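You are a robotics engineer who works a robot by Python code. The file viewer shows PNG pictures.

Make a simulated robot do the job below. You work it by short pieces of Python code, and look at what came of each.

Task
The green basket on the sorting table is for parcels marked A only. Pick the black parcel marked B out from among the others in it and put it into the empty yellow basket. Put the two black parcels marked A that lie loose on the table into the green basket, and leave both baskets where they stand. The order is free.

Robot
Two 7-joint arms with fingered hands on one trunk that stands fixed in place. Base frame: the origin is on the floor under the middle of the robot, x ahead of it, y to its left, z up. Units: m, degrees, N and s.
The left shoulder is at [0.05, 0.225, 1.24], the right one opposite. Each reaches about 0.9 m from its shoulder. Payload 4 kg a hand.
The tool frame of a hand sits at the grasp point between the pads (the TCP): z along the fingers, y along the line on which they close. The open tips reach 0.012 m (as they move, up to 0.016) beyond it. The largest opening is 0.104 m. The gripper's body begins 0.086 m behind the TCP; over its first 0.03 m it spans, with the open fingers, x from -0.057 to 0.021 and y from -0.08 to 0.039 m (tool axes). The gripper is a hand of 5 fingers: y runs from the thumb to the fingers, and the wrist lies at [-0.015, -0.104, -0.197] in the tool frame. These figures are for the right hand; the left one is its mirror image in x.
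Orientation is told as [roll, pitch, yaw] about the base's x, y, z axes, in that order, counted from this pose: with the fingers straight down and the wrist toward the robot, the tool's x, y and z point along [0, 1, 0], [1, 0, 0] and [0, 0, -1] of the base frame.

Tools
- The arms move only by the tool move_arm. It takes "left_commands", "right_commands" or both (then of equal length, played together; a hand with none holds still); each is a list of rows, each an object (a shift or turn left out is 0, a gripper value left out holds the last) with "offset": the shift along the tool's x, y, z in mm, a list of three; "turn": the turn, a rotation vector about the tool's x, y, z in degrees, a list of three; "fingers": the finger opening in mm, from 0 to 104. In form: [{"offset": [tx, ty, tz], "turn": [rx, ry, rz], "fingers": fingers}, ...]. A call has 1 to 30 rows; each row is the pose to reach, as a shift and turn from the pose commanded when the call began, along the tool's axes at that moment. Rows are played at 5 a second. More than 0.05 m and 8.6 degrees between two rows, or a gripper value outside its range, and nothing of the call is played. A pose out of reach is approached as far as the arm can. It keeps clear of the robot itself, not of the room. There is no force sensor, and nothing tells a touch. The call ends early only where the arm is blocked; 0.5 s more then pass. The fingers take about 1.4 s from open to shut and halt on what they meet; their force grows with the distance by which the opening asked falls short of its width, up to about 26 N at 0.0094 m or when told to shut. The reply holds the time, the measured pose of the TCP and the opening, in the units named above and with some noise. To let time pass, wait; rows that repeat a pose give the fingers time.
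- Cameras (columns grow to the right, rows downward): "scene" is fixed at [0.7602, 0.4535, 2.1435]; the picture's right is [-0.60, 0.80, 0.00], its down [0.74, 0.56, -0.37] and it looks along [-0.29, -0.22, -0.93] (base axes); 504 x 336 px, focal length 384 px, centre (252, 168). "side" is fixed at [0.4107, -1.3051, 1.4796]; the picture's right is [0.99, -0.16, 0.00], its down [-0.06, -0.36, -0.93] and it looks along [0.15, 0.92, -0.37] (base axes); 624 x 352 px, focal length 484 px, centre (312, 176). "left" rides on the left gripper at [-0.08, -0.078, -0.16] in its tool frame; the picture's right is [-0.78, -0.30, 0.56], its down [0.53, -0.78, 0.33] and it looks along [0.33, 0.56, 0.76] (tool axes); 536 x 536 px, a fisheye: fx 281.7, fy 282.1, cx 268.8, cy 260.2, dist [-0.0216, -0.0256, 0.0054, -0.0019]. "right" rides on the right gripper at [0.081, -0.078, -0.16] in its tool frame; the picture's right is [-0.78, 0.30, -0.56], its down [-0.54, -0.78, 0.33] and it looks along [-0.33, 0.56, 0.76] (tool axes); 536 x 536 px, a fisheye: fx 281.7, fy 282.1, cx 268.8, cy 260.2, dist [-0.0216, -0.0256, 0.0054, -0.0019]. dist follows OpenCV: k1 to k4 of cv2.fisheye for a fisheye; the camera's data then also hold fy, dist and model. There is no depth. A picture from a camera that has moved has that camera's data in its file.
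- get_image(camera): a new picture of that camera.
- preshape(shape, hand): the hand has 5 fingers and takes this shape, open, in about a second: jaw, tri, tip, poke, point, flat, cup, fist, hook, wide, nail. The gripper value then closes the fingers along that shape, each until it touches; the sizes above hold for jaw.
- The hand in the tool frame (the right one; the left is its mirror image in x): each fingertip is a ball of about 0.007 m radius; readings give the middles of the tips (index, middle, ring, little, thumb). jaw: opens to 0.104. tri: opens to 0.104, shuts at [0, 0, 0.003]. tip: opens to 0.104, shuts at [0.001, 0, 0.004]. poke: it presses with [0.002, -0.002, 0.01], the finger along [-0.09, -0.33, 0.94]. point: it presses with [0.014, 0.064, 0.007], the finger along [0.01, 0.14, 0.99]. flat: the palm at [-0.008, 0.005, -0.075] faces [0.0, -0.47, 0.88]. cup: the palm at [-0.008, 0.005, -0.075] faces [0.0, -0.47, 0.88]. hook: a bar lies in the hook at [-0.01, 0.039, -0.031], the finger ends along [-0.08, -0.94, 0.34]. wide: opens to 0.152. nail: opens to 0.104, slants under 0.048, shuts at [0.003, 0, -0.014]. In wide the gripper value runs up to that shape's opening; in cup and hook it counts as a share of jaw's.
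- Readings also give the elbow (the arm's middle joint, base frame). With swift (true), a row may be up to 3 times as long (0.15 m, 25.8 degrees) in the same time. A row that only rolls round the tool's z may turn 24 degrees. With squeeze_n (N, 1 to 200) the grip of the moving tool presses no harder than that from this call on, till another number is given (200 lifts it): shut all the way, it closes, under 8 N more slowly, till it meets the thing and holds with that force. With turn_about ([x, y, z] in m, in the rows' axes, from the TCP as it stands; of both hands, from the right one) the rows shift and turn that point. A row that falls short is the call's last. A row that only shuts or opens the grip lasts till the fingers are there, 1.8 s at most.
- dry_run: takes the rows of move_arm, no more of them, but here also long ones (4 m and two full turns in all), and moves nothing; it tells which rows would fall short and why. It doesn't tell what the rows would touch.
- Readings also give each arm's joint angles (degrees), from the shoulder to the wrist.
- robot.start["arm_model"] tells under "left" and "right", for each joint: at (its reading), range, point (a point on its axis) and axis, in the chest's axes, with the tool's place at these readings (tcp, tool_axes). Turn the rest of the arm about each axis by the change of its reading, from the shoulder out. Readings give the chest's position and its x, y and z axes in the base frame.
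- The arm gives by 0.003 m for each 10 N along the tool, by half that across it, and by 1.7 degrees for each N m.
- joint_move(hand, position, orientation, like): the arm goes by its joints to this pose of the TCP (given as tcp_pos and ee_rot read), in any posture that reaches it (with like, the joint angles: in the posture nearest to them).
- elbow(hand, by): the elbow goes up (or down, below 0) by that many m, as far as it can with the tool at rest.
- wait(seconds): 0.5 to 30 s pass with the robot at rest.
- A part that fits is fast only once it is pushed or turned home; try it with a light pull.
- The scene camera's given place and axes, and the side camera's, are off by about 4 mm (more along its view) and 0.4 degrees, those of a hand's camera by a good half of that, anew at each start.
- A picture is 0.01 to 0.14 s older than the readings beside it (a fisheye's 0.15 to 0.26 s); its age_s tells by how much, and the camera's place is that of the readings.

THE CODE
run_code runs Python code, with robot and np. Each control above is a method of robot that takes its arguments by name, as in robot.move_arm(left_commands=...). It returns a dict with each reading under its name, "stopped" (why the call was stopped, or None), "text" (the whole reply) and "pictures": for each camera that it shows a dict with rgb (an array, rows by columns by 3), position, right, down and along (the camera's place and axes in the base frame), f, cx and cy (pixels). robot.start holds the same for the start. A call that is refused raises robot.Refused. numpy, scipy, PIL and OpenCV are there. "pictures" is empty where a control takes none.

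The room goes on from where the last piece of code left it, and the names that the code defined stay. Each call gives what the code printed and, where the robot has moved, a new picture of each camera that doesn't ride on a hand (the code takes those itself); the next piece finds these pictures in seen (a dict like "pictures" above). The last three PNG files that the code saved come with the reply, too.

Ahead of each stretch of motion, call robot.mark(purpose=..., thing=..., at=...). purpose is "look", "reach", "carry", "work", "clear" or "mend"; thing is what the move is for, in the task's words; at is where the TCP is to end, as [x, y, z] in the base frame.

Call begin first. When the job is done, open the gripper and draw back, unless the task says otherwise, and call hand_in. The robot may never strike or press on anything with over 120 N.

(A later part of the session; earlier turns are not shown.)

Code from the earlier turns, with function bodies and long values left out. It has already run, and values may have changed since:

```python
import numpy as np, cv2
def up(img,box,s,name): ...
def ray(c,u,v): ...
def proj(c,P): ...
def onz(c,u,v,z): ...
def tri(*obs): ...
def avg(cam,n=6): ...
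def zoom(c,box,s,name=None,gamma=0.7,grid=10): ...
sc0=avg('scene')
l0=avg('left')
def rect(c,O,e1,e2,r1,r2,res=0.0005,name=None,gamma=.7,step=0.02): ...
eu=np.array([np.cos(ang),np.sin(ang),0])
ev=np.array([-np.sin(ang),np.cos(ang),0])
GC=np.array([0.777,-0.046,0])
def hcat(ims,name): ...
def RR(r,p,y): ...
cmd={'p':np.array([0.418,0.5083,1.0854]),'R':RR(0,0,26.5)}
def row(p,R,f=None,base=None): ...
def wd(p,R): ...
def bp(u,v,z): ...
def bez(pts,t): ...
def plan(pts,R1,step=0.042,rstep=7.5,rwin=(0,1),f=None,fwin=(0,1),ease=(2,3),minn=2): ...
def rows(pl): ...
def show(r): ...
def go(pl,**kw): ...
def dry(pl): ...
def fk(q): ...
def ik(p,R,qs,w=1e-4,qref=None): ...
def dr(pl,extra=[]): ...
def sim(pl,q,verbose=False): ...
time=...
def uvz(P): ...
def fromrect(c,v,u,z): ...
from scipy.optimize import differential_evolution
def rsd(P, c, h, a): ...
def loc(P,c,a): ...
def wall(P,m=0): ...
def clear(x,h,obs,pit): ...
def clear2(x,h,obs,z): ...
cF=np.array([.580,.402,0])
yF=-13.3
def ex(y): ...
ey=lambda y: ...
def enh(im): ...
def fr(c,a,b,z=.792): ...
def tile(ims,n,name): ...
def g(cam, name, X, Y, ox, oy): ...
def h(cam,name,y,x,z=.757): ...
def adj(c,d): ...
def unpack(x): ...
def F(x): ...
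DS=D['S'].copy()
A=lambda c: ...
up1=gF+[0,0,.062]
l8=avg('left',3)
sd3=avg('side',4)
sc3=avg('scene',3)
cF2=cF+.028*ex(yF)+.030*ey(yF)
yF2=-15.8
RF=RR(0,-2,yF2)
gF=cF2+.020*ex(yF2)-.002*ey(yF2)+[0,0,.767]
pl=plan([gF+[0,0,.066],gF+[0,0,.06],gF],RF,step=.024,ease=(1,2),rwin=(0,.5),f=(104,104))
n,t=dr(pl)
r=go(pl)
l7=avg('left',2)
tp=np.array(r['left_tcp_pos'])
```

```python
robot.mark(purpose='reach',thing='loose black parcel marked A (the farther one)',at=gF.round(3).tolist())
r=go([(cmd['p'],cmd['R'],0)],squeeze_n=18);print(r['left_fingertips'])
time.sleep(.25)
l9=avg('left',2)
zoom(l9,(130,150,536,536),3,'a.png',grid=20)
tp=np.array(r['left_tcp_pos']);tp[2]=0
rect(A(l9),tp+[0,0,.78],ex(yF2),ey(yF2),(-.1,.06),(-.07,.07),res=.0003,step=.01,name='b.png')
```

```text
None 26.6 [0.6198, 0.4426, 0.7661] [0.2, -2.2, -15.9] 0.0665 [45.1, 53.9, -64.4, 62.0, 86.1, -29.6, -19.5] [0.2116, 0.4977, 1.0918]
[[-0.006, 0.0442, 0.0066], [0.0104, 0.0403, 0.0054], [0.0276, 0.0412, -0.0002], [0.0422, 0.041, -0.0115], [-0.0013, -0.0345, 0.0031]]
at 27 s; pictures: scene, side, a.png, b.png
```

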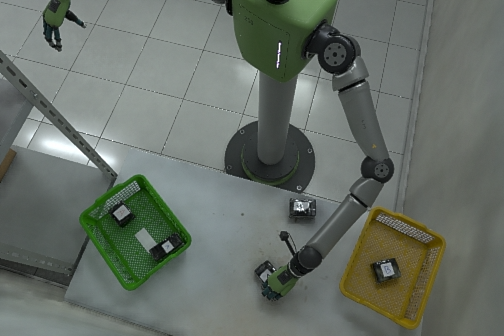

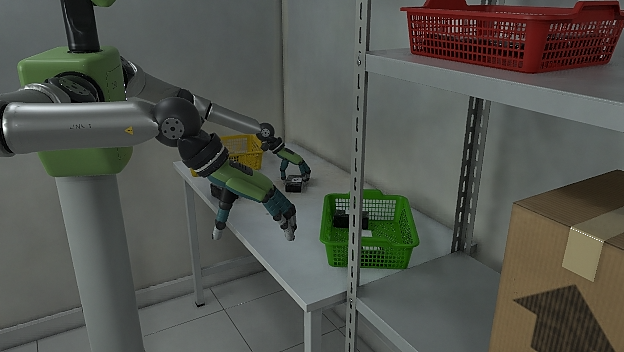

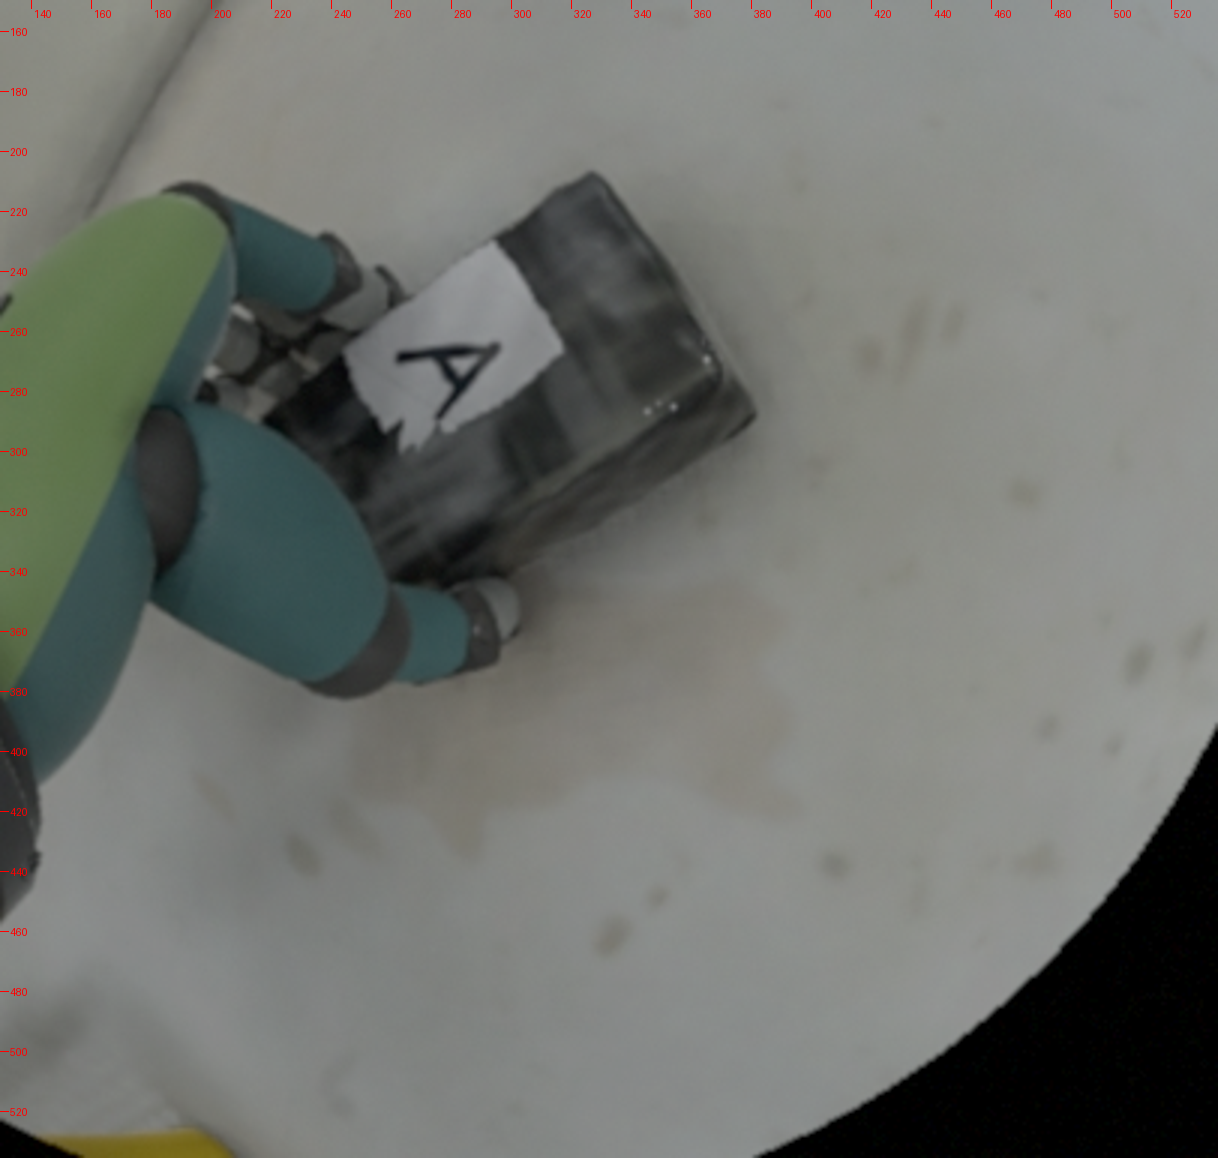

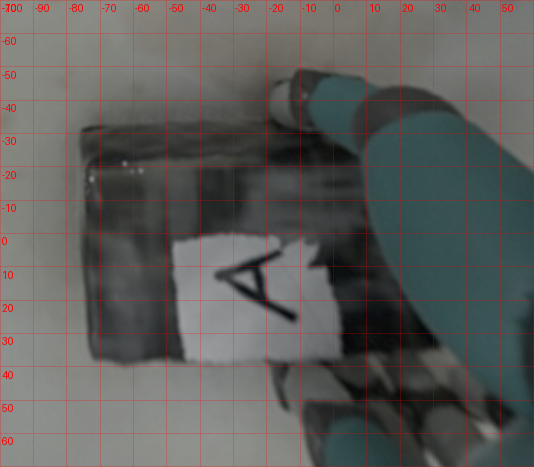

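```python
RP=RR(0,-2,-16);pP=bp(-.062,-.038,.773);hov=pP+[0,0,.06]
pl=plan([gF+[0,0,.17],gF+[.03,-.1,.17],pP+[-.02,.12,.19],pP+[0,0,.19],hov],RP,step=.042,ease=(3,2))
o,e=sim(pl,np.array(r['left_joint angles']),True)
n,t=dr(pl,[row(pP,RP)]);print(n,t);assert t.startswith('every')
for p,_,_ in pl:print(uvz(p),end=' ')
```

```text
[0.619 0.442 0.777] [ 46.  55. -65.  64.  85. -31. -18.] 0.0 [0.21 0.5  1.1 ]
[0.62  0.441 0.798] [ 47.  57. -65.  67.  83. -32. -14.] 0.0 [0.21 0.51 1.11]
[0.621 0.435 0.827] [ 49.  59. -65.  71.  81. -35. -10.] 0.0 [0.2  0.52 1.12]
[0.625 0.417 0.864] [ 52.  60. -65.  76.  76. -39.  -3.] 0.0 [0.21 0.52 1.13]
[0.632 0.387 0.891] [ 55.  59. -65.  81.  72. -43.   4.] 0.0 [0.21 0.52 1.14]
[0.639 0.352 0.909] [ 57.  57. -65.  84.  67. -47.  10.] 0.0 [0.23 0.51 1.14]
[0.646 0.314 0.922] [ 59.  54. -65.  86.  62. -50.  16.] 0.0 [0.24 0.5  1.13]
[0.653 0.274 0.93 ] [ 61.  50. -66.  87.  58. -53.  21.] 0.0 [0.26 0.48 1.13]
[0.66  0.235 0.936] [ 62.  46. -66.  87.  55. -56.  26.] 0.0 [0.28 0.46 1.13]
[0.666 0.195 0.94 ] [ 63.  41. -67.  86.  52. -58.  29.] 0.0 [0.3  0.44 1.12]
[0.673 0.155 0.943] [ 65.  36. -68.  84.  49. -60.  33.] 0.0 [0.32 0.41 1.12]
[0.679 0.114 0.943] [ 66.  30. -69.  82.  47. -61.  35.] 0.0 [0.34 0.39 1.12]
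[0.686 0.074 0.941] [ 66.  25. -70.  78.  44. -62.  37.] 0.0 [0.35 0.35 1.12]
[0.692 0.034 0.936] [ 67.  19. -71.  73.  42. -62.  39.] 0.0 [0.36 0.32 1.11]
[ 0.698 -0.005  0.925] [ 67.  13. -72.  67.  41. -61.  40.] 0.0 [0.37 0.28 1.11]
[ 0.703 -0.04   0.906] [ 67.   7. -73.  60.  39. -59.  41.] 0.0 [0.37 0.25 1.11]
[ 0.707 -0.063  0.873] [ 65.   1. -74.  52.  37. -54.  41.] 0.0 [0.37 0.21 1.1 ]
[ 0.708 -0.069  0.847] [ 64.  -1. -75.  47.  36. -50.  40.] 0.0 [0.37 0.2  1.09]
[ 0.708 -0.069  0.833] [ 63.  -2. -75.  44.  36. -49.  40.] 0.0 [0.36 0.19 1.09]
19 every row is in reach
[-0.2635  0.44    0.7772] [-0.2628  0.4387  0.7975] [-0.26    0.4333  0.8274] [-0.2518  0.4167  0.8635] [-0.2391  0.3896  0.8908] [-0.2242  0.3565  0.9093] [-0.2087  0.321   0.9217] [-0.193   0.2843  0.9304] [-0.1774  0.2472  0.9365] [-0.1619  0.2097  0.9405] [-0.1465  0.172   0.9427] [-0.1312  0.1343  0.943 ] [-0.116   0.0965  0.941 ] [-0.1009  0.059   0.9358] [-0.0863  0.0224  0.9255] [-0.0731 -0.0105  0.9059] [-0.0644 -0.0322  0.8731] [-0.0622 -0.0375  0.8466] [-0.062 -0.038  0.833]
at 27 s; pictures: scene, side
```

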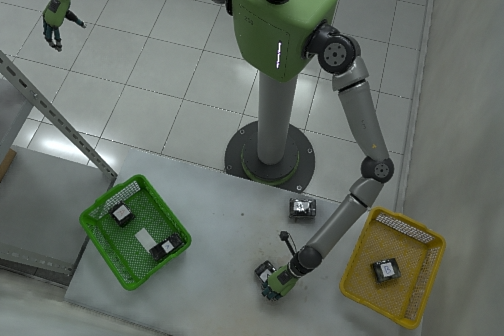

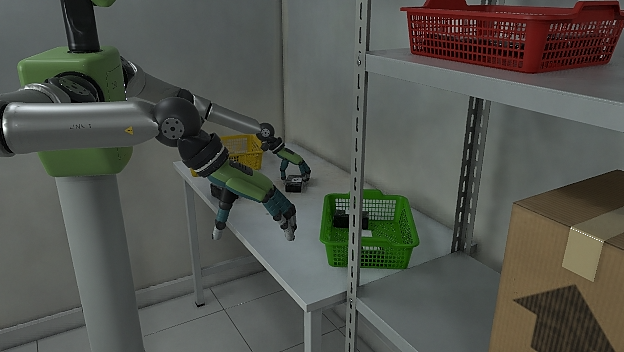

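```python
robot.mark(purpose='carry',thing='loose black parcel marked A (the farther one)',at=pP.round(3).tolist())
r=go(pl);print(r['left_fingertips'],uvz(r['left_tcp_pos']))
time.sleep(.3)
l10=avg('left',3)
zoom(l10,(130,130,536,536),3,'a.png',grid=20)
zt=r['left_tcp_pos'][2]+.014
hcat([rect(A(l10),GC+[0,0,z],ev,eu,(-.16,.10),(-.14,.06),res=.00035,step=.01) for z in (zt,.793)],'b.png')
```

```text
None 30.8 [0.7059, -0.0692, 0.8323] [-0.1, -1.8, -15.8] 0.0641 [63.2, -1.8, -75.8, 44.7, 36.5, -48.7, 40.4] [0.3637, 0.1949, 1.0867]
[[-0.0044, 0.0433, 0.0058], [0.0104, 0.0403, 0.0054], [0.0271, 0.0413, -0.0001], [0.0422, 0.041, -0.0115], [-0.0002, -0.0356, 0.0034]] [-0.0641 -0.0386  0.8323]
at 31 s; pictures: scene, side, a.png, b.png
```

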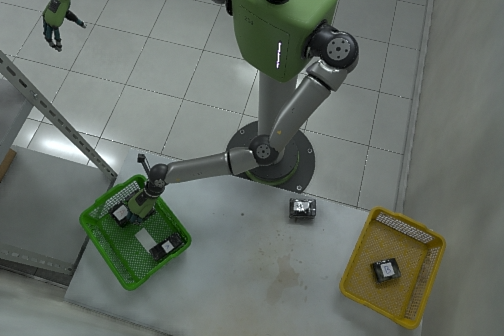

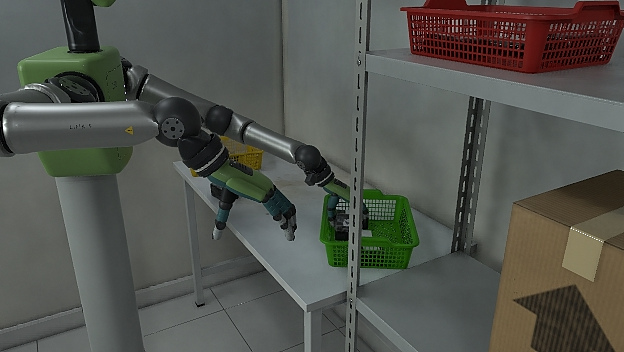

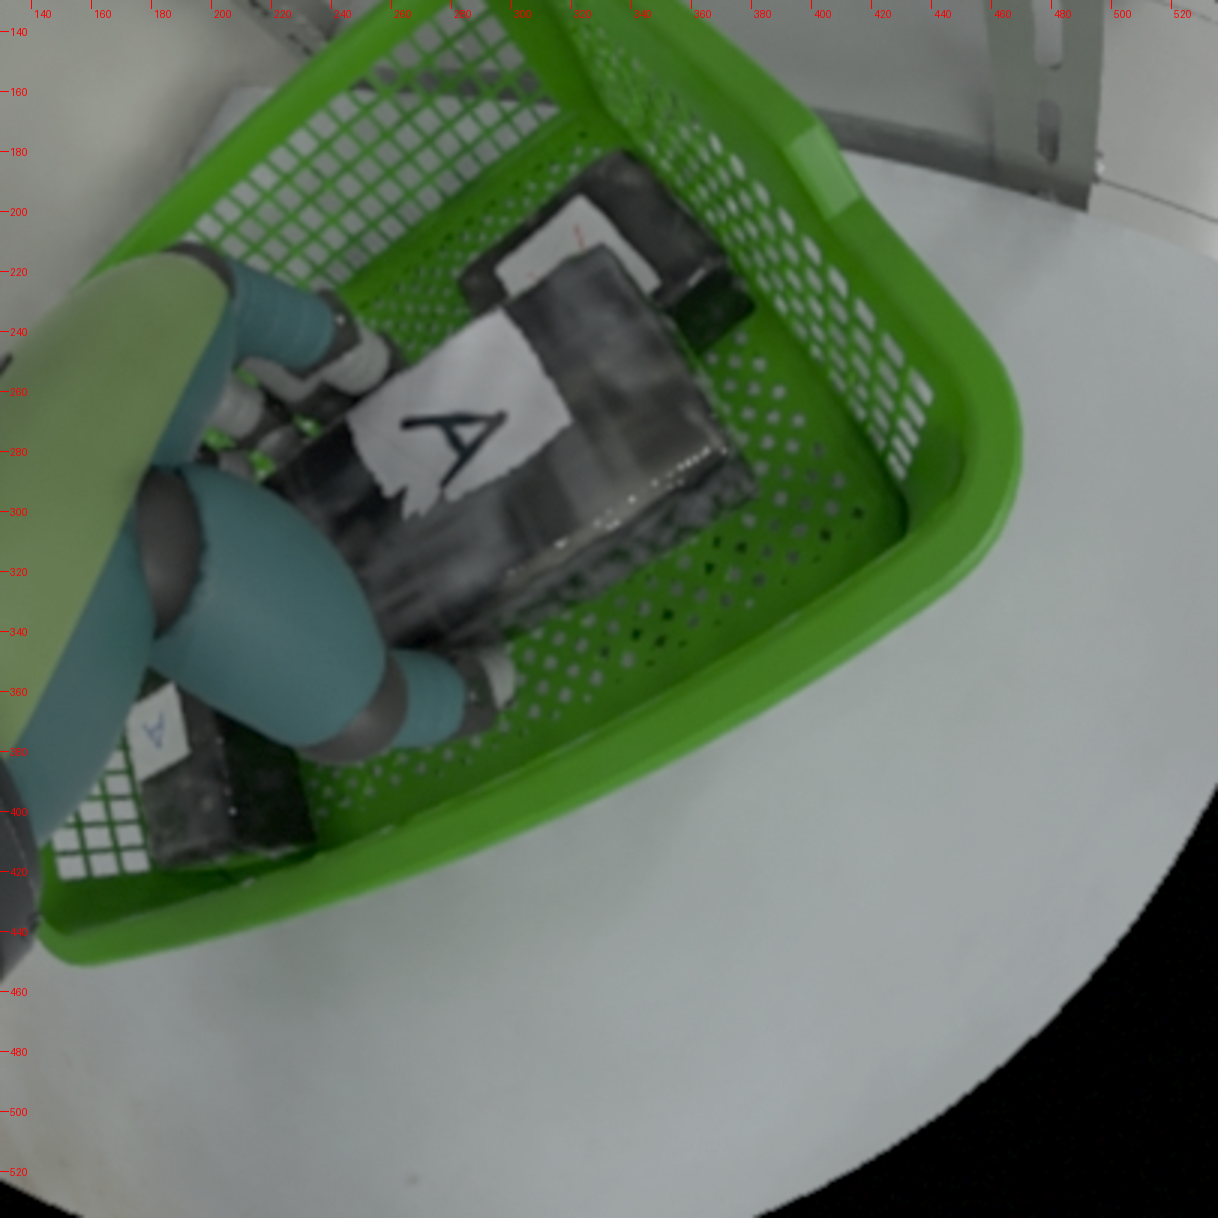

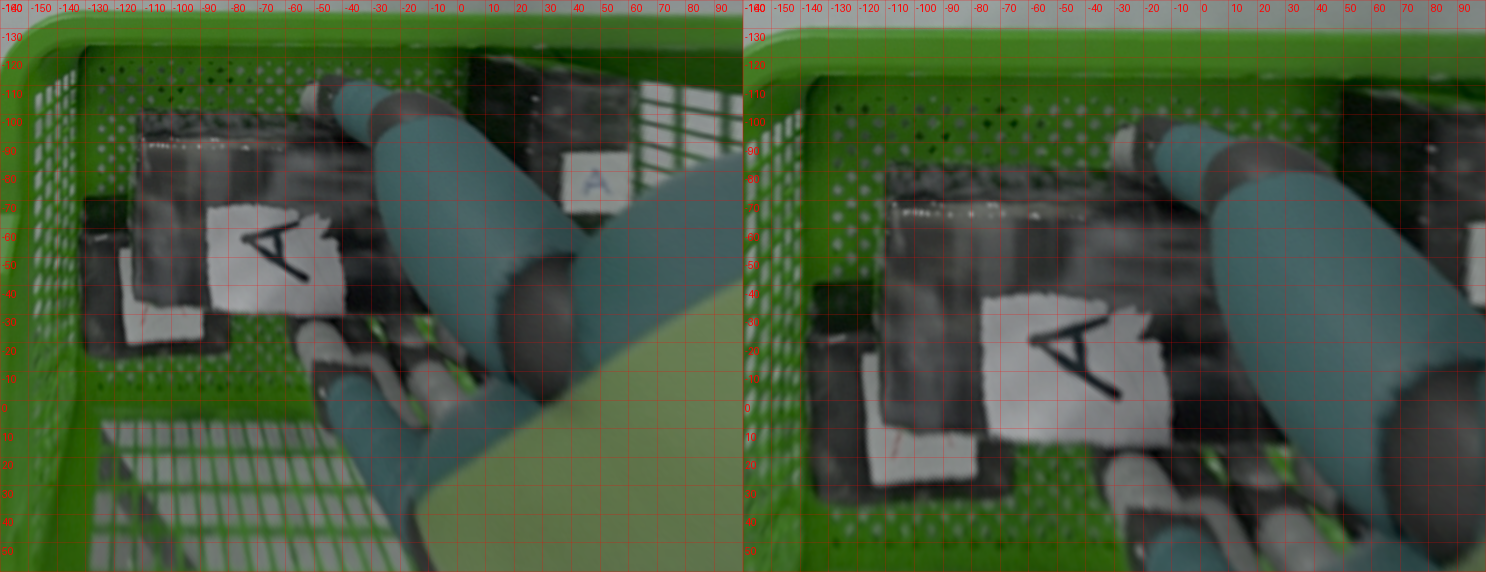

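```python
pP=bp(-.0602,-.0375,.7725)
pl=[(pP+[0,0,dz],RP,None) for dz in (.05,.032,.016,.005,0)]
robot.mark(purpose='carry',thing='loose black parcel marked A (the farther one)',at=pP.round(3).tolist())
r=go(pl);print(r['left_fingertips'],uvz(r['left_tcp_pos']))
time.sleep(.3)
l11=avg('left',3)
zoom(l11,(130,130,536,536),3,'a.png',grid=20)
hcat([rect(A(l11),GC+[0,0,z],ev,eu,(-.16,.10),(-.14,.06),res=.00035,step=.01) for z in (.787,.753)],'b.png')
```

```text
None 32.2 [0.7101, -0.0681, 0.773] [-0.1, -1.8, -15.8] 0.0644 [60.8, -8.4, -78.1, 28.1, 39.2, -37.5, 35.9] [0.3526, 0.1551, 1.0742]
[[-0.006, 0.0432, 0.0057], [0.0104, 0.0403, 0.0054], [0.0271, 0.0413, -0.0001], [0.0422, 0.041, -0.0115], [-0.001, -0.0343, 0.0027]] [-0.0602 -0.0366  0.773 ]
at 32 s; pictures: scene, side, a.png, b.png
```

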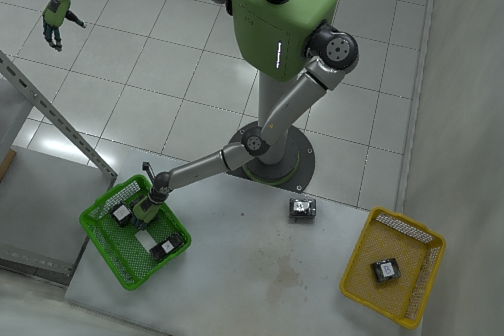

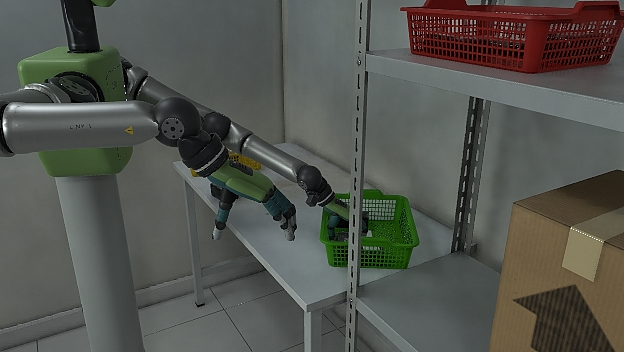

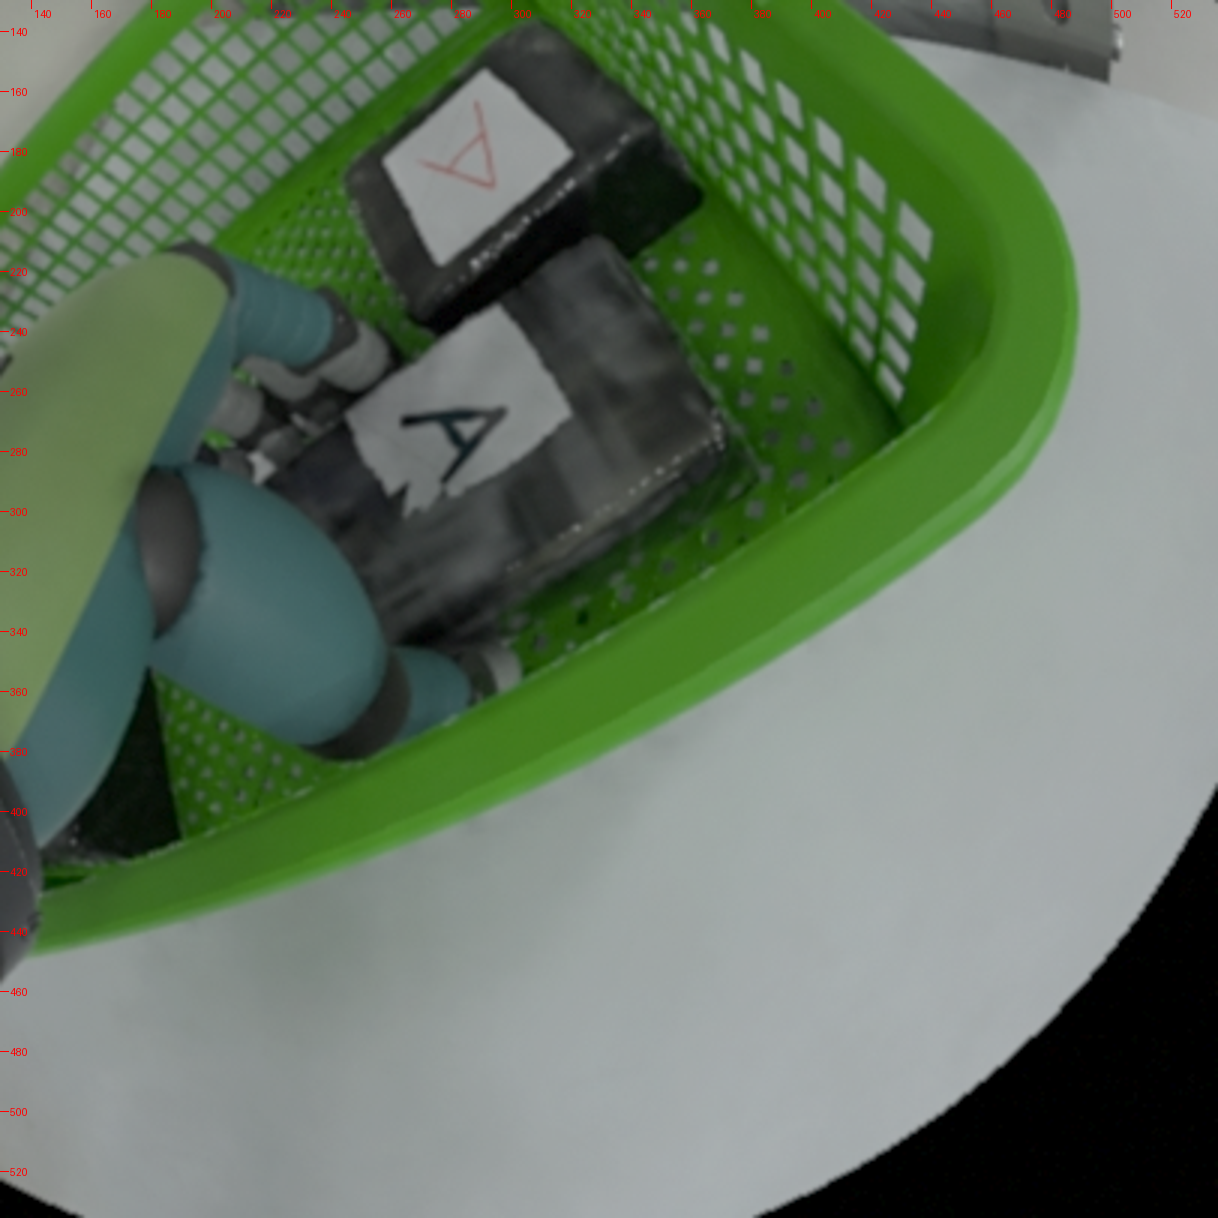

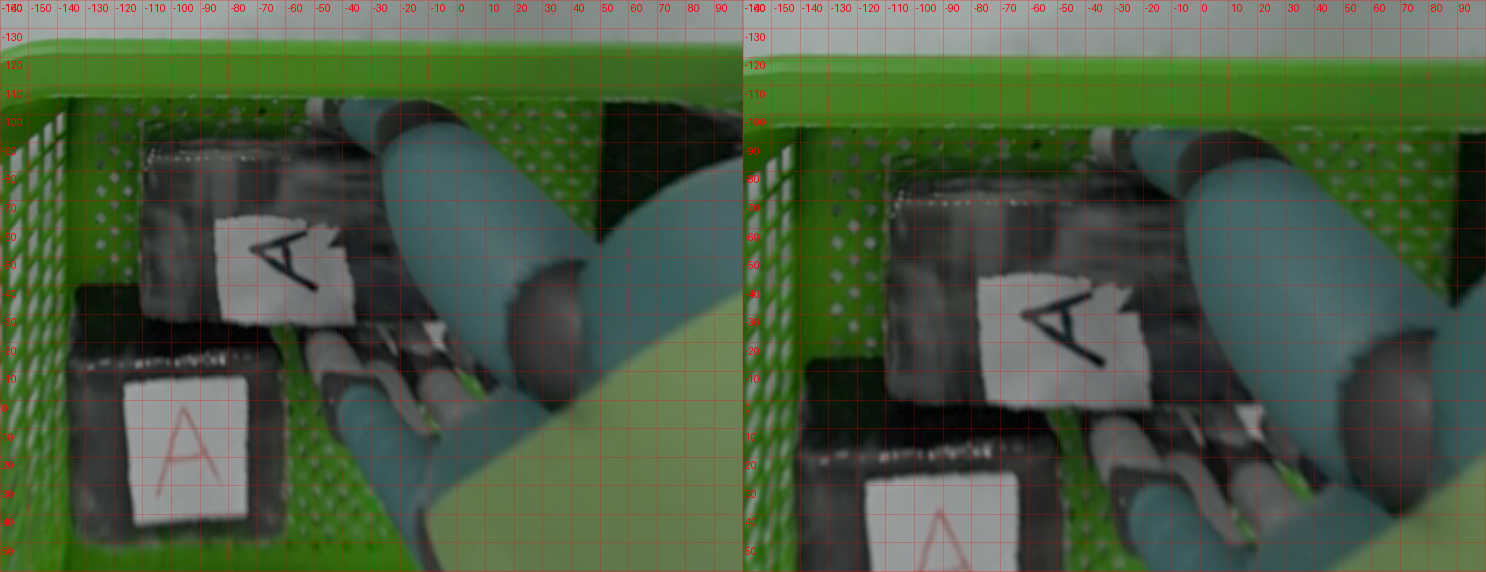

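```python
obs=[((.008,-.097),np.array([.029,.038]),0.03),((-.049,.107),np.array([.054,.024]),0.04),((-.0565,-.0585),np.array([.031,.053]),0.0)]
hN=np.array([.031,.047])
for pitmax,rl in ((-12,0.01),(-14,6),(-16,8)):
    def cost(x):
        c,w,_=clear2(x,hN,obs,.783);return -c+5*max(0,w-.6815)
    s=differential_evolution(cost,[(-.06,.03),(0,.06),(-60,50),(-.012,.018),(pitmax,-8),(-rl,rl)],seed=0,maxiter=100,popsize=10,tol=1e-3,polish=False)
    print(s.fun.round(4),s.x.round(3),np.round(clear2(s.x,hN,obs,.783)[2],3))
sc4=avg('scene',4)
cN=np.array([.353,.373,0]);yN=34.7
hcat([rect(c,cN+[0,0,.792],ex(yN),ey(yN),(-.08,.08),(-.07,.07),res=.0003,step=.01) for c in (A(l0),adj(sc0,DS),adj(sc4,DS))],'b.png')
```

```text
0.0025 [ -0.006   0.04    2.273  -0.011 -11.996  -0.003] [ 0.047  0.049  0.031  0.052  0.104  0.094 -0.003  0.024  0.02  -0.003
  0.046  0.072]
0.0025 [ -0.003   0.04    2.251  -0.012 -13.963  -2.773] [ 0.047  0.053  0.03   0.052  0.104  0.095 -0.002  0.024  0.024 -0.002
  0.047  0.075]
0.0024 [  0.      0.04    2.278  -0.011 -15.991  -1.494] [ 0.047  0.056  0.031  0.052  0.102  0.095 -0.002  0.025  0.027 -0.002
  0.046  0.077]
at 32 s; pictures: b.png
```

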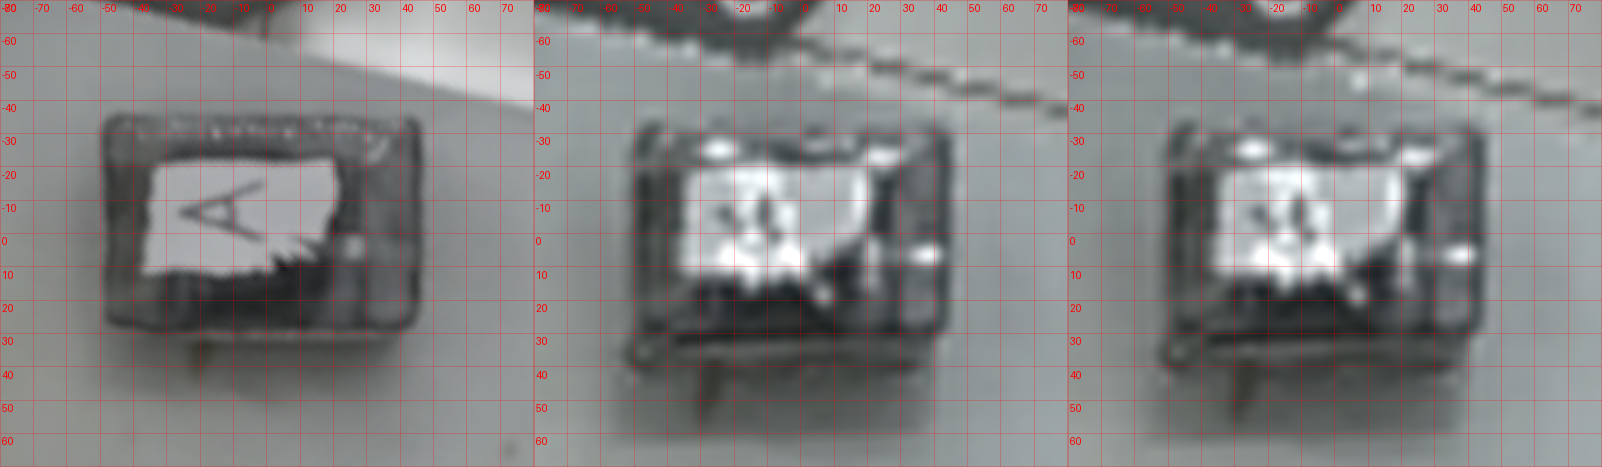

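```python
hN=np.array([.0315,.0475])
for pit,rol in ((-12,0),(-12,-10),(-14,-12),(-16,-10),(-16,-16),(-18,-10)):
  best=[]
  for ph in (0,8,15,22,30,38,45):
    b=(-1,)
    for gx in (-.012,0,.01):
      for v in np.arange(.015,.05,.003):
        us=np.arange(.02,-.04,-.001);R=RR(rol,pit,-13+ph)
        off=loc(np.array([[-.003,-gx]]),(0,0),np.radians(ph))[0]
        W=np.array([wd(bp(u+off[0],v+off[1],.785),R) for u in us]);u=us[np.argmax(W<=.6815)]
        c=clear2((u,v,ph,gx,pit,rol),hN,obs,.785)[0]
        if c>b[0]:b=(round(float(c),4),ph,gx,round(float(u),3),round(float(v),3))
    best.append(b)
  print(pit,rol,sorted(best)[::-1][:3])
```

```text
-12 0 [(0.0128, 45, 0.01, 0.02, 0.015), (0.0084, 38, 0.01, 0.02, 0.015), (0.0038, 30, 0.01, 0.02, 0.021)]
-12 -10 [(0.0128, 45, 0.01, 0.02, 0.015), (0.0042, 22, -0.012, -0.0, 0.027), (0.0033, 15, -0.012, 0.001, 0.03)]
-14 -12 [(0.0069, 22, -0.012, 0.004, 0.024), (0.0056, 15, -0.012, 0.005, 0.03), (0.0005, 8, -0.012, 0.001, 0.036)]
-16 -10 [(0.0128, 45, 0.01, 0.02, 0.015), (0.0073, 15, -0.012, 0.006, 0.027), (0.0069, 22, -0.012, 0.004, 0.024)]
-16 -16 [(0.0104, 22, -0.012, 0.009, 0.021), (0.0092, 15, -0.012, 0.008, 0.027), (0.0035, 30, -0.012, 0.008, 0.027)]
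-18 -10 [(0.0128, 45, 0.01, 0.02, 0.015), (0.0092, 15, -0.012, 0.008, 0.027), (0.0088, 22, -0.012, 0.006, 0.024)]
at 32 s; pictures: none, as the robot has not moved
```

```python
cN=np.array([.353,.373,0])-.002*ex(yN)-.003*ey(yN)
RN=RR(-14,-15,yN);gN=cN+.012*ex(yN)-.003*ey(yN)+[0,0,.777];preN=gN+[0,0,.08]
rel=pP+.001*eu
save=dict(cmd)
plA=[(rel+[0,0,dz]+du*eu,RP,76) for dz,du in ((.008,0),(.028,0),(.058,.003),(.09,.004))]
cmd['p']=plA[-1][0]
plB=plan([plA[-1][0]+[0,0,.08],[.60,.13,.96],preN+[.02,-.02,.09],preN],RN,step=.046,ease=(0,2),rwin=(.1,.9),f=(76,100),fwin=(.3,.8))
cmd['p'],cmd['R']=gN,RN
RQ=RR(-14,-15,6);pQ=bp(*loc(np.array([[-.003,.012]]),(.006,.025),np.radians(19))[0],.784);print(wd(pQ,RQ),uvz(pQ))
plC=plan([gN+[0,0,.17],gN+[.1,-.05,.17],pQ+[-.1,.1,.18],pQ+[-.01,0,.19],pQ+[0,0,.06]],RQ)
cmd.update(save)
pl=plA+plB
o,e=sim(pl+[(gN,RN,0)]+plC+[(pQ,RQ,0)],np.array(r['left_joint angles']),True)
print(dr(pl,[row(gN,RN)]+rows(plC[2::3])+[row(pQ,RQ)]))
```

```text
0.6805050048907019 [-0.0007  0.0354  0.784 ]
[ 0.711 -0.069  0.78 ] [ 61.  -7. -78.  31.  39. -39.  37.] 0.0 [0.35 0.16 1.08]
[ 0.711 -0.069  0.8  ] [ 62.  -5. -78.  36.  38. -42.  39.] 0.0 [0.36 0.17 1.08]
[ 0.714 -0.07   0.83 ] [ 64.  -3. -77.  41.  39. -46.  39.] 0.0 [0.37 0.19 1.09]
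[ 0.715 -0.07   0.862] [ 66.  -1. -77.  46.  40. -51.  40.] 0.0 [0.37 0.2  1.1 ]
[ 0.702 -0.05   0.899] [ 68.   5. -76.  58.  40. -57.  43.] 0.0 [0.38 0.24 1.11]
[ 0.679 -0.016  0.917] [ 67.  13. -75.  72.  38. -62.  47.] 0.0 [0.37 0.29 1.11]
[0.654 0.02  0.928] [ 65.  21. -74.  84.  35. -66.  54.] 0.0 [0.36 0.33 1.11]
[0.627 0.056 0.934] [ 63.  28. -73.  94.  32. -70.  60.] 0.0 [0.34 0.37 1.1 ]
[0.599 0.092 0.938] [ 60.  35. -72. 104.  28. -73.  67.] 0.0 [0.31 0.41 1.1 ]
[0.571 0.127 0.94 ] [ 57.  41. -71. 112.  24. -76.  73.] 0.0 [0.29 0.44 1.1 ]
[0.542 0.162 0.94 ] [ 53.  47. -70. 120.  20. -78.  80.] 0.0 [0.26 0.47 1.1 ]
[0.513 0.196 0.938] [ 49.  54. -69. 126.  16. -80.  87.] 0.0 [0.22 0.5  1.1 ]
[0.483 0.23  0.934] [ 45.  61. -69. 132.  12. -80.  94.] 0.0 [0.19 0.52 1.11]
[0.453 0.263 0.928] [ 41.  68. -70. 136.   7. -80. 102.] 0.0 [0.15 0.54 1.13]
[0.423 0.296 0.92 ] [ 36.  75. -71. 139.   2. -78. 110.] 0.0 [0.12 0.56 1.16]
[0.392 0.327 0.908] [ 31.  82. -74. 141.  -5. -75. 119.] 0.0 [0.09 0.57 1.18]
[0.364 0.357 0.89 ] [ 27.  88. -78. 140. -14. -70. 128.] 0.0 [0.07 0.57 1.21]
[0.347 0.373 0.87 ] [ 24.  89. -81. 138. -20. -68. 133.] 0.0 [0.06 0.57 1.22]
[0.342 0.378 0.857] [ 23.  89. -82. 136. -22. -67. 135.] 0.0 [0.06 0.57 1.22]
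[0.342 0.378 0.777] [ 19.  78. -85. 124. -30. -66. 140.] 0.0 [0.08 0.56 1.16]
[0.343 0.378 0.791] [ 19.  80. -84. 126. -29. -66. 139.] 0.0 [0.08 0.57 1.17]
[0.345 0.376 0.819] [ 21.  84. -83. 130. -26. -66. 137.] 0.0 [0.07 0.57 1.19]
[0.357 0.369 0.858] [ 24.  87. -81. 136. -20. -65. 132.] 0.0 [0.07 0.57 1.21]
[0.38  0.353 0.889] [ 28.  87. -77. 138. -12. -66. 124.] 0.0 [0.07 0.57 1.21]
[0.408 0.331 0.91 ] [ 33.  83. -74. 139.  -4. -68. 117.] 0.0 [0.09 0.57 1.19]
[0.439 0.306 0.924] [ 37.  78. -71. 137.   2. -70. 110.] 0.0 [0.11 0.56 1.17]
[0.47  0.28  0.934] [ 42.  71. -70. 134.   7. -72. 105.] 0.0 [0.14 0.55 1.15]
[0.502 0.253 0.94 ] [ 46.  65. -70. 130.  10. -74. 100.] 0.0 [0.17 0.53 1.13]
[0.533 0.225 0.945] [ 49.  58. -70. 125.  12. -74.  96.] 0.0 [0.21 0.51 1.11]
[0.564 0.197 0.948] [ 52.  52. -70. 119.  14. -74.  93.] 0.0 [0.23 0.49 1.1 ]
[0.594 0.169 0.95 ] [ 55.  46. -70. 113.  15. -72.  90.] 0.0 [0.26 0.47 1.1 ]
[0.625 0.14  0.95 ] [ 57.  41. -71. 106.  16. -70.  87.] 0.0 [0.29 0.44 1.09]
[0.655 0.111 0.949] [ 59.  35. -71.  99.  17. -68.  84.] 0.0 [0.31 0.41 1.09]
[0.685 0.082 0.945] [ 61.  29. -72.  90.  18. -64.  82.] 0.0 [0.33 0.38 1.09]
[0.714 0.053 0.938] [ 63.  23. -73.  81.  19. -60.  79.] 0.0 [0.35 0.34 1.09]
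[0.743 0.025 0.926] [ 64.  16. -73.  69.  19. -54.  77.] 0.0 [0.36 0.3  1.1 ]
[0.767 0.002 0.902] [ 64.   9. -74.  57.  20. -47.  75.] 0.0 [0.37 0.26 1.09]
[ 0.779 -0.009  0.875] [ 64.   5. -75.  47.  20. -41.  73.] 0.0 [0.37 0.23 1.09]
[ 0.783 -0.011  0.854] [ 63.   2. -75.  41.  19. -37.  73.] 0.0 [0.36 0.22 1.09]
[ 0.784 -0.011  0.844] [ 63.   1. -76.  38.  19. -35.  73.] 0.0 [0.36 0.21 1.08]
[ 0.784 -0.011  0.784] [ 61. -10. -76.  13.  19. -20.  71.] 0.0 [0.35 0.15 1.08]
(19, 'every row is in reach')
at 32 s; pictures: scene, side
```

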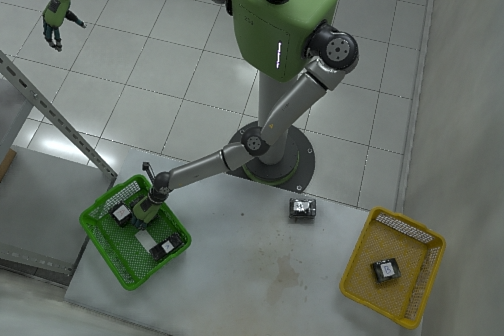

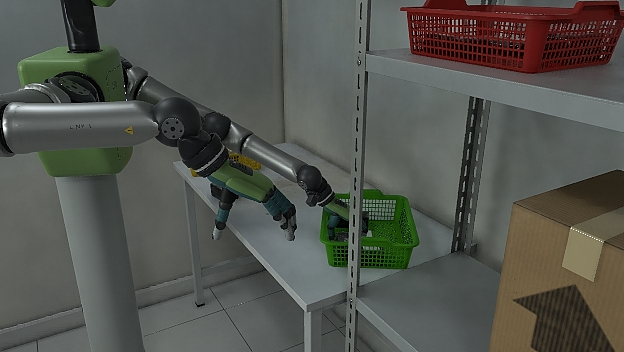

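```python
cmd['p']=plA[-1][0]
plB=plan([plA[-1][0]+[0,0,.08],[.61,.14,.94],preN+[.04,-.02,.06],preN],RN,step=.046,ease=(0,2),rwin=(.1,.95),f=(76,100),fwin=(.3,.8))
cmd.update(save)
pl=plA+plB
n,t=dr(pl,[row(gN,RN)]);print(n,t);assert t.startswith('every')
robot.mark(purpose='clear',thing='loose black parcel marked A (the farther one)',at=rel.round(3).tolist())
r=go([(cmd['p'],cmd['R'],76)]);print(r['left_fingertips'])
l12=robot.get_image(camera='left')['pictures']['left']
assert r['left_gripper_width']>.070
robot.mark(purpose='reach',thing='loose black parcel marked A (the nearer one)',at=preN.round(3).tolist())
r=go(pl)
time.sleep(.3)
l13=avg('left',3);sc5=avg('scene',4)
zoom(l13,(0,0,536,536),2,'a.png',grid=20)
hcat([rect(c,cN+[0,0,.792],ex(yN),ey(yN),(-.08,.08),(-.07,.07),res=.0003,step=.01) for c in (A(l13),A(l0))],'b.png')
rect(adj(sc5,DS),GC+[0,0,.79],ev,eu,(-.18,.18),(-.15,.15),res=.0004,step=.02,name='c.png')
```

```text
19 every row is in reach
None 33.7 [0.7103, -0.0682, 0.7731] [-0.1, -1.9, -15.8] 0.0762 [60.8, -8.4, -78.1, 28.1, 39.2, -37.5, 36.0] [0.3526, 0.1551, 1.0742]
[[-0.0065, 0.0419, 0.0054], [0.0111, 0.0459, 0.0046], [0.0282, 0.0456, 0.0002], [0.0414, 0.0446, -0.0134], [-0.0011, -0.0419, 0.0033]]
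None 38.0 [0.3417, 0.3806, 0.8571] [-14.0, -15.0, 34.7] 0.0946 [24.6, 89.1, -84.3, 136.4, -22.5, -66.7, 135.2] [0.0625, 0.5755, 1.2163]
at 38 s; pictures: scene, side, a.png, b.png, c.png
```

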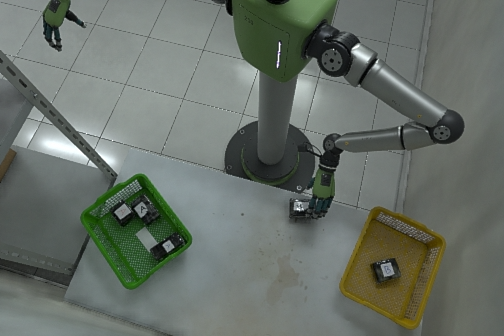

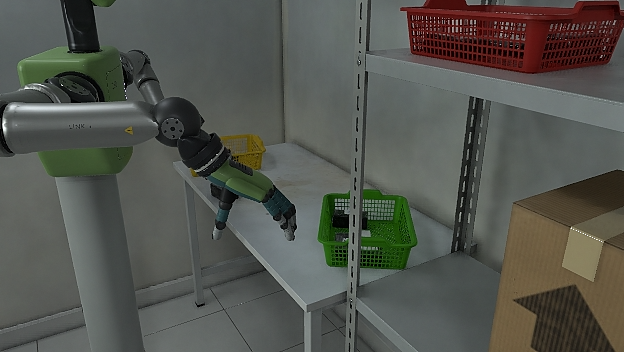

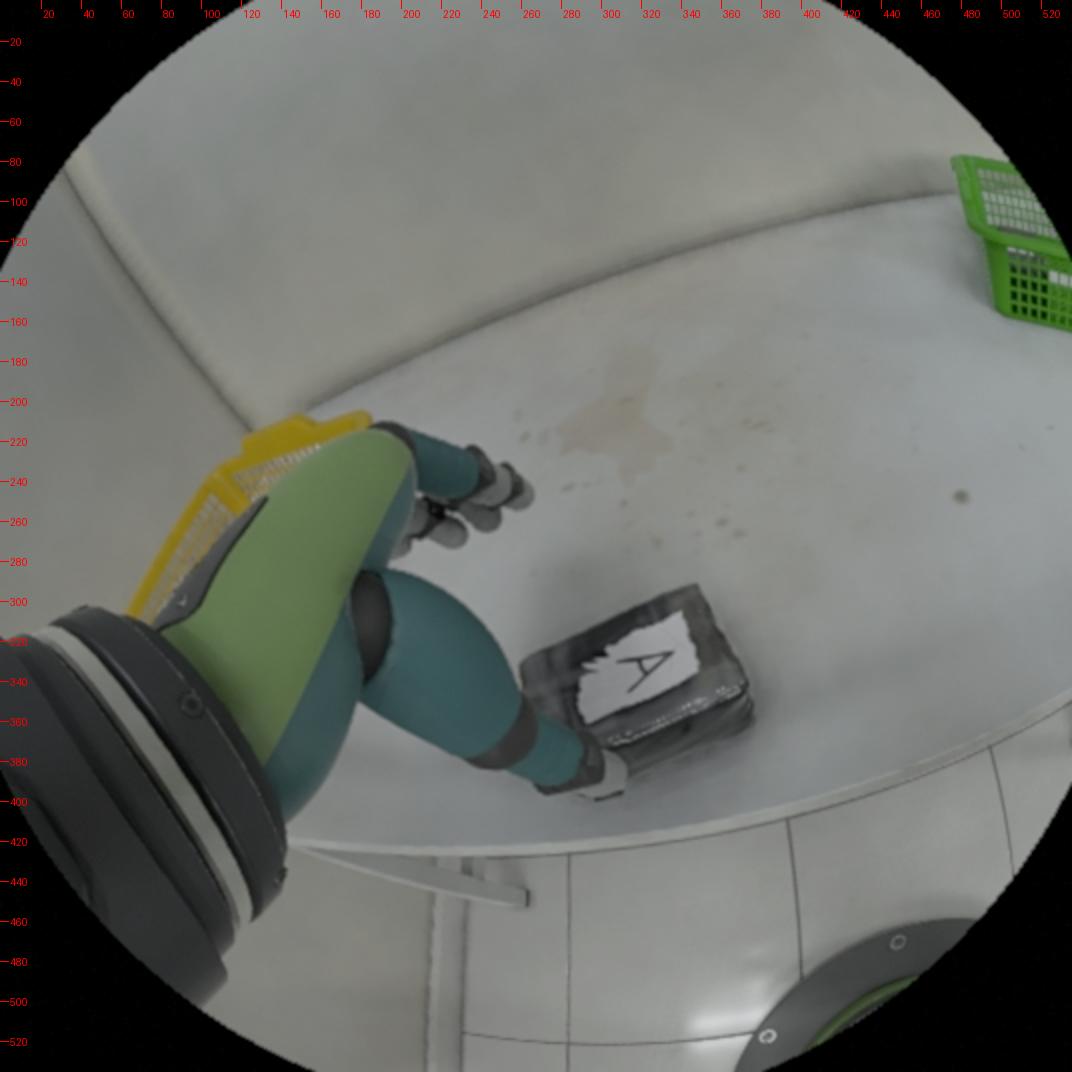

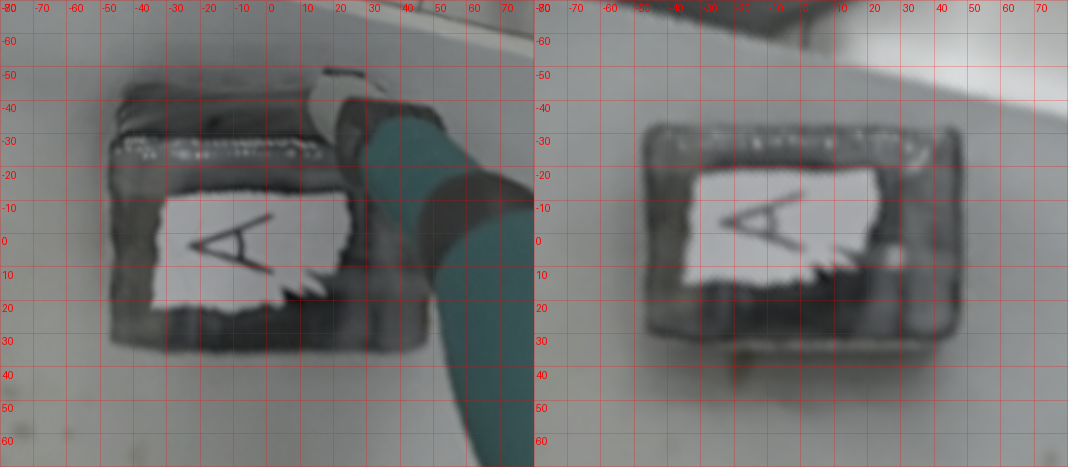

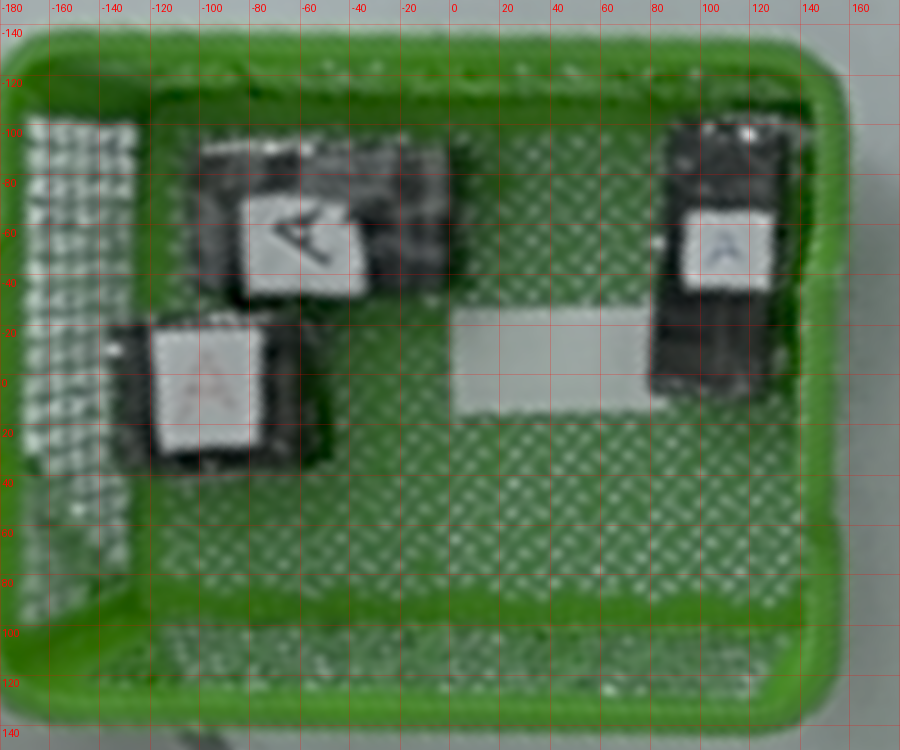

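```python
gN=cN+.012*ex(yN)-.003*ey(yN)+[0,0,.778]
pl=plan([gN+[0,0,.04],gN],RN,step=.028,ease=(1,2))
n,t=dr(pl);print(n,t);assert t.startswith('every')
robot.mark(purpose='reach',thing='loose black parcel marked A (the nearer one)',at=gN.round(3).tolist())
r=go(pl)
time.sleep(.2)
l14=avg('left',2)
zoom(l14,(130,150,536,536),3,'a.png',grid=20)
rect(A(l14),cN+[0,0,.796],ex(yN),ey(yN),(-.08,.08),(-.07,.07),res=.0003,step=.01,name='b.png')
```

```text
5 every row is in reach
None 39.4 [0.3424, 0.3767, 0.7771] [-14.0, -14.9, 34.6] 0.0946 [24.2, 78.5, -90.9, 123.8, -29.6, -67.0, 141.0] [0.0851, 0.5629, 1.1595]
at 39 s; pictures: scene, side, a.png, b.png
```

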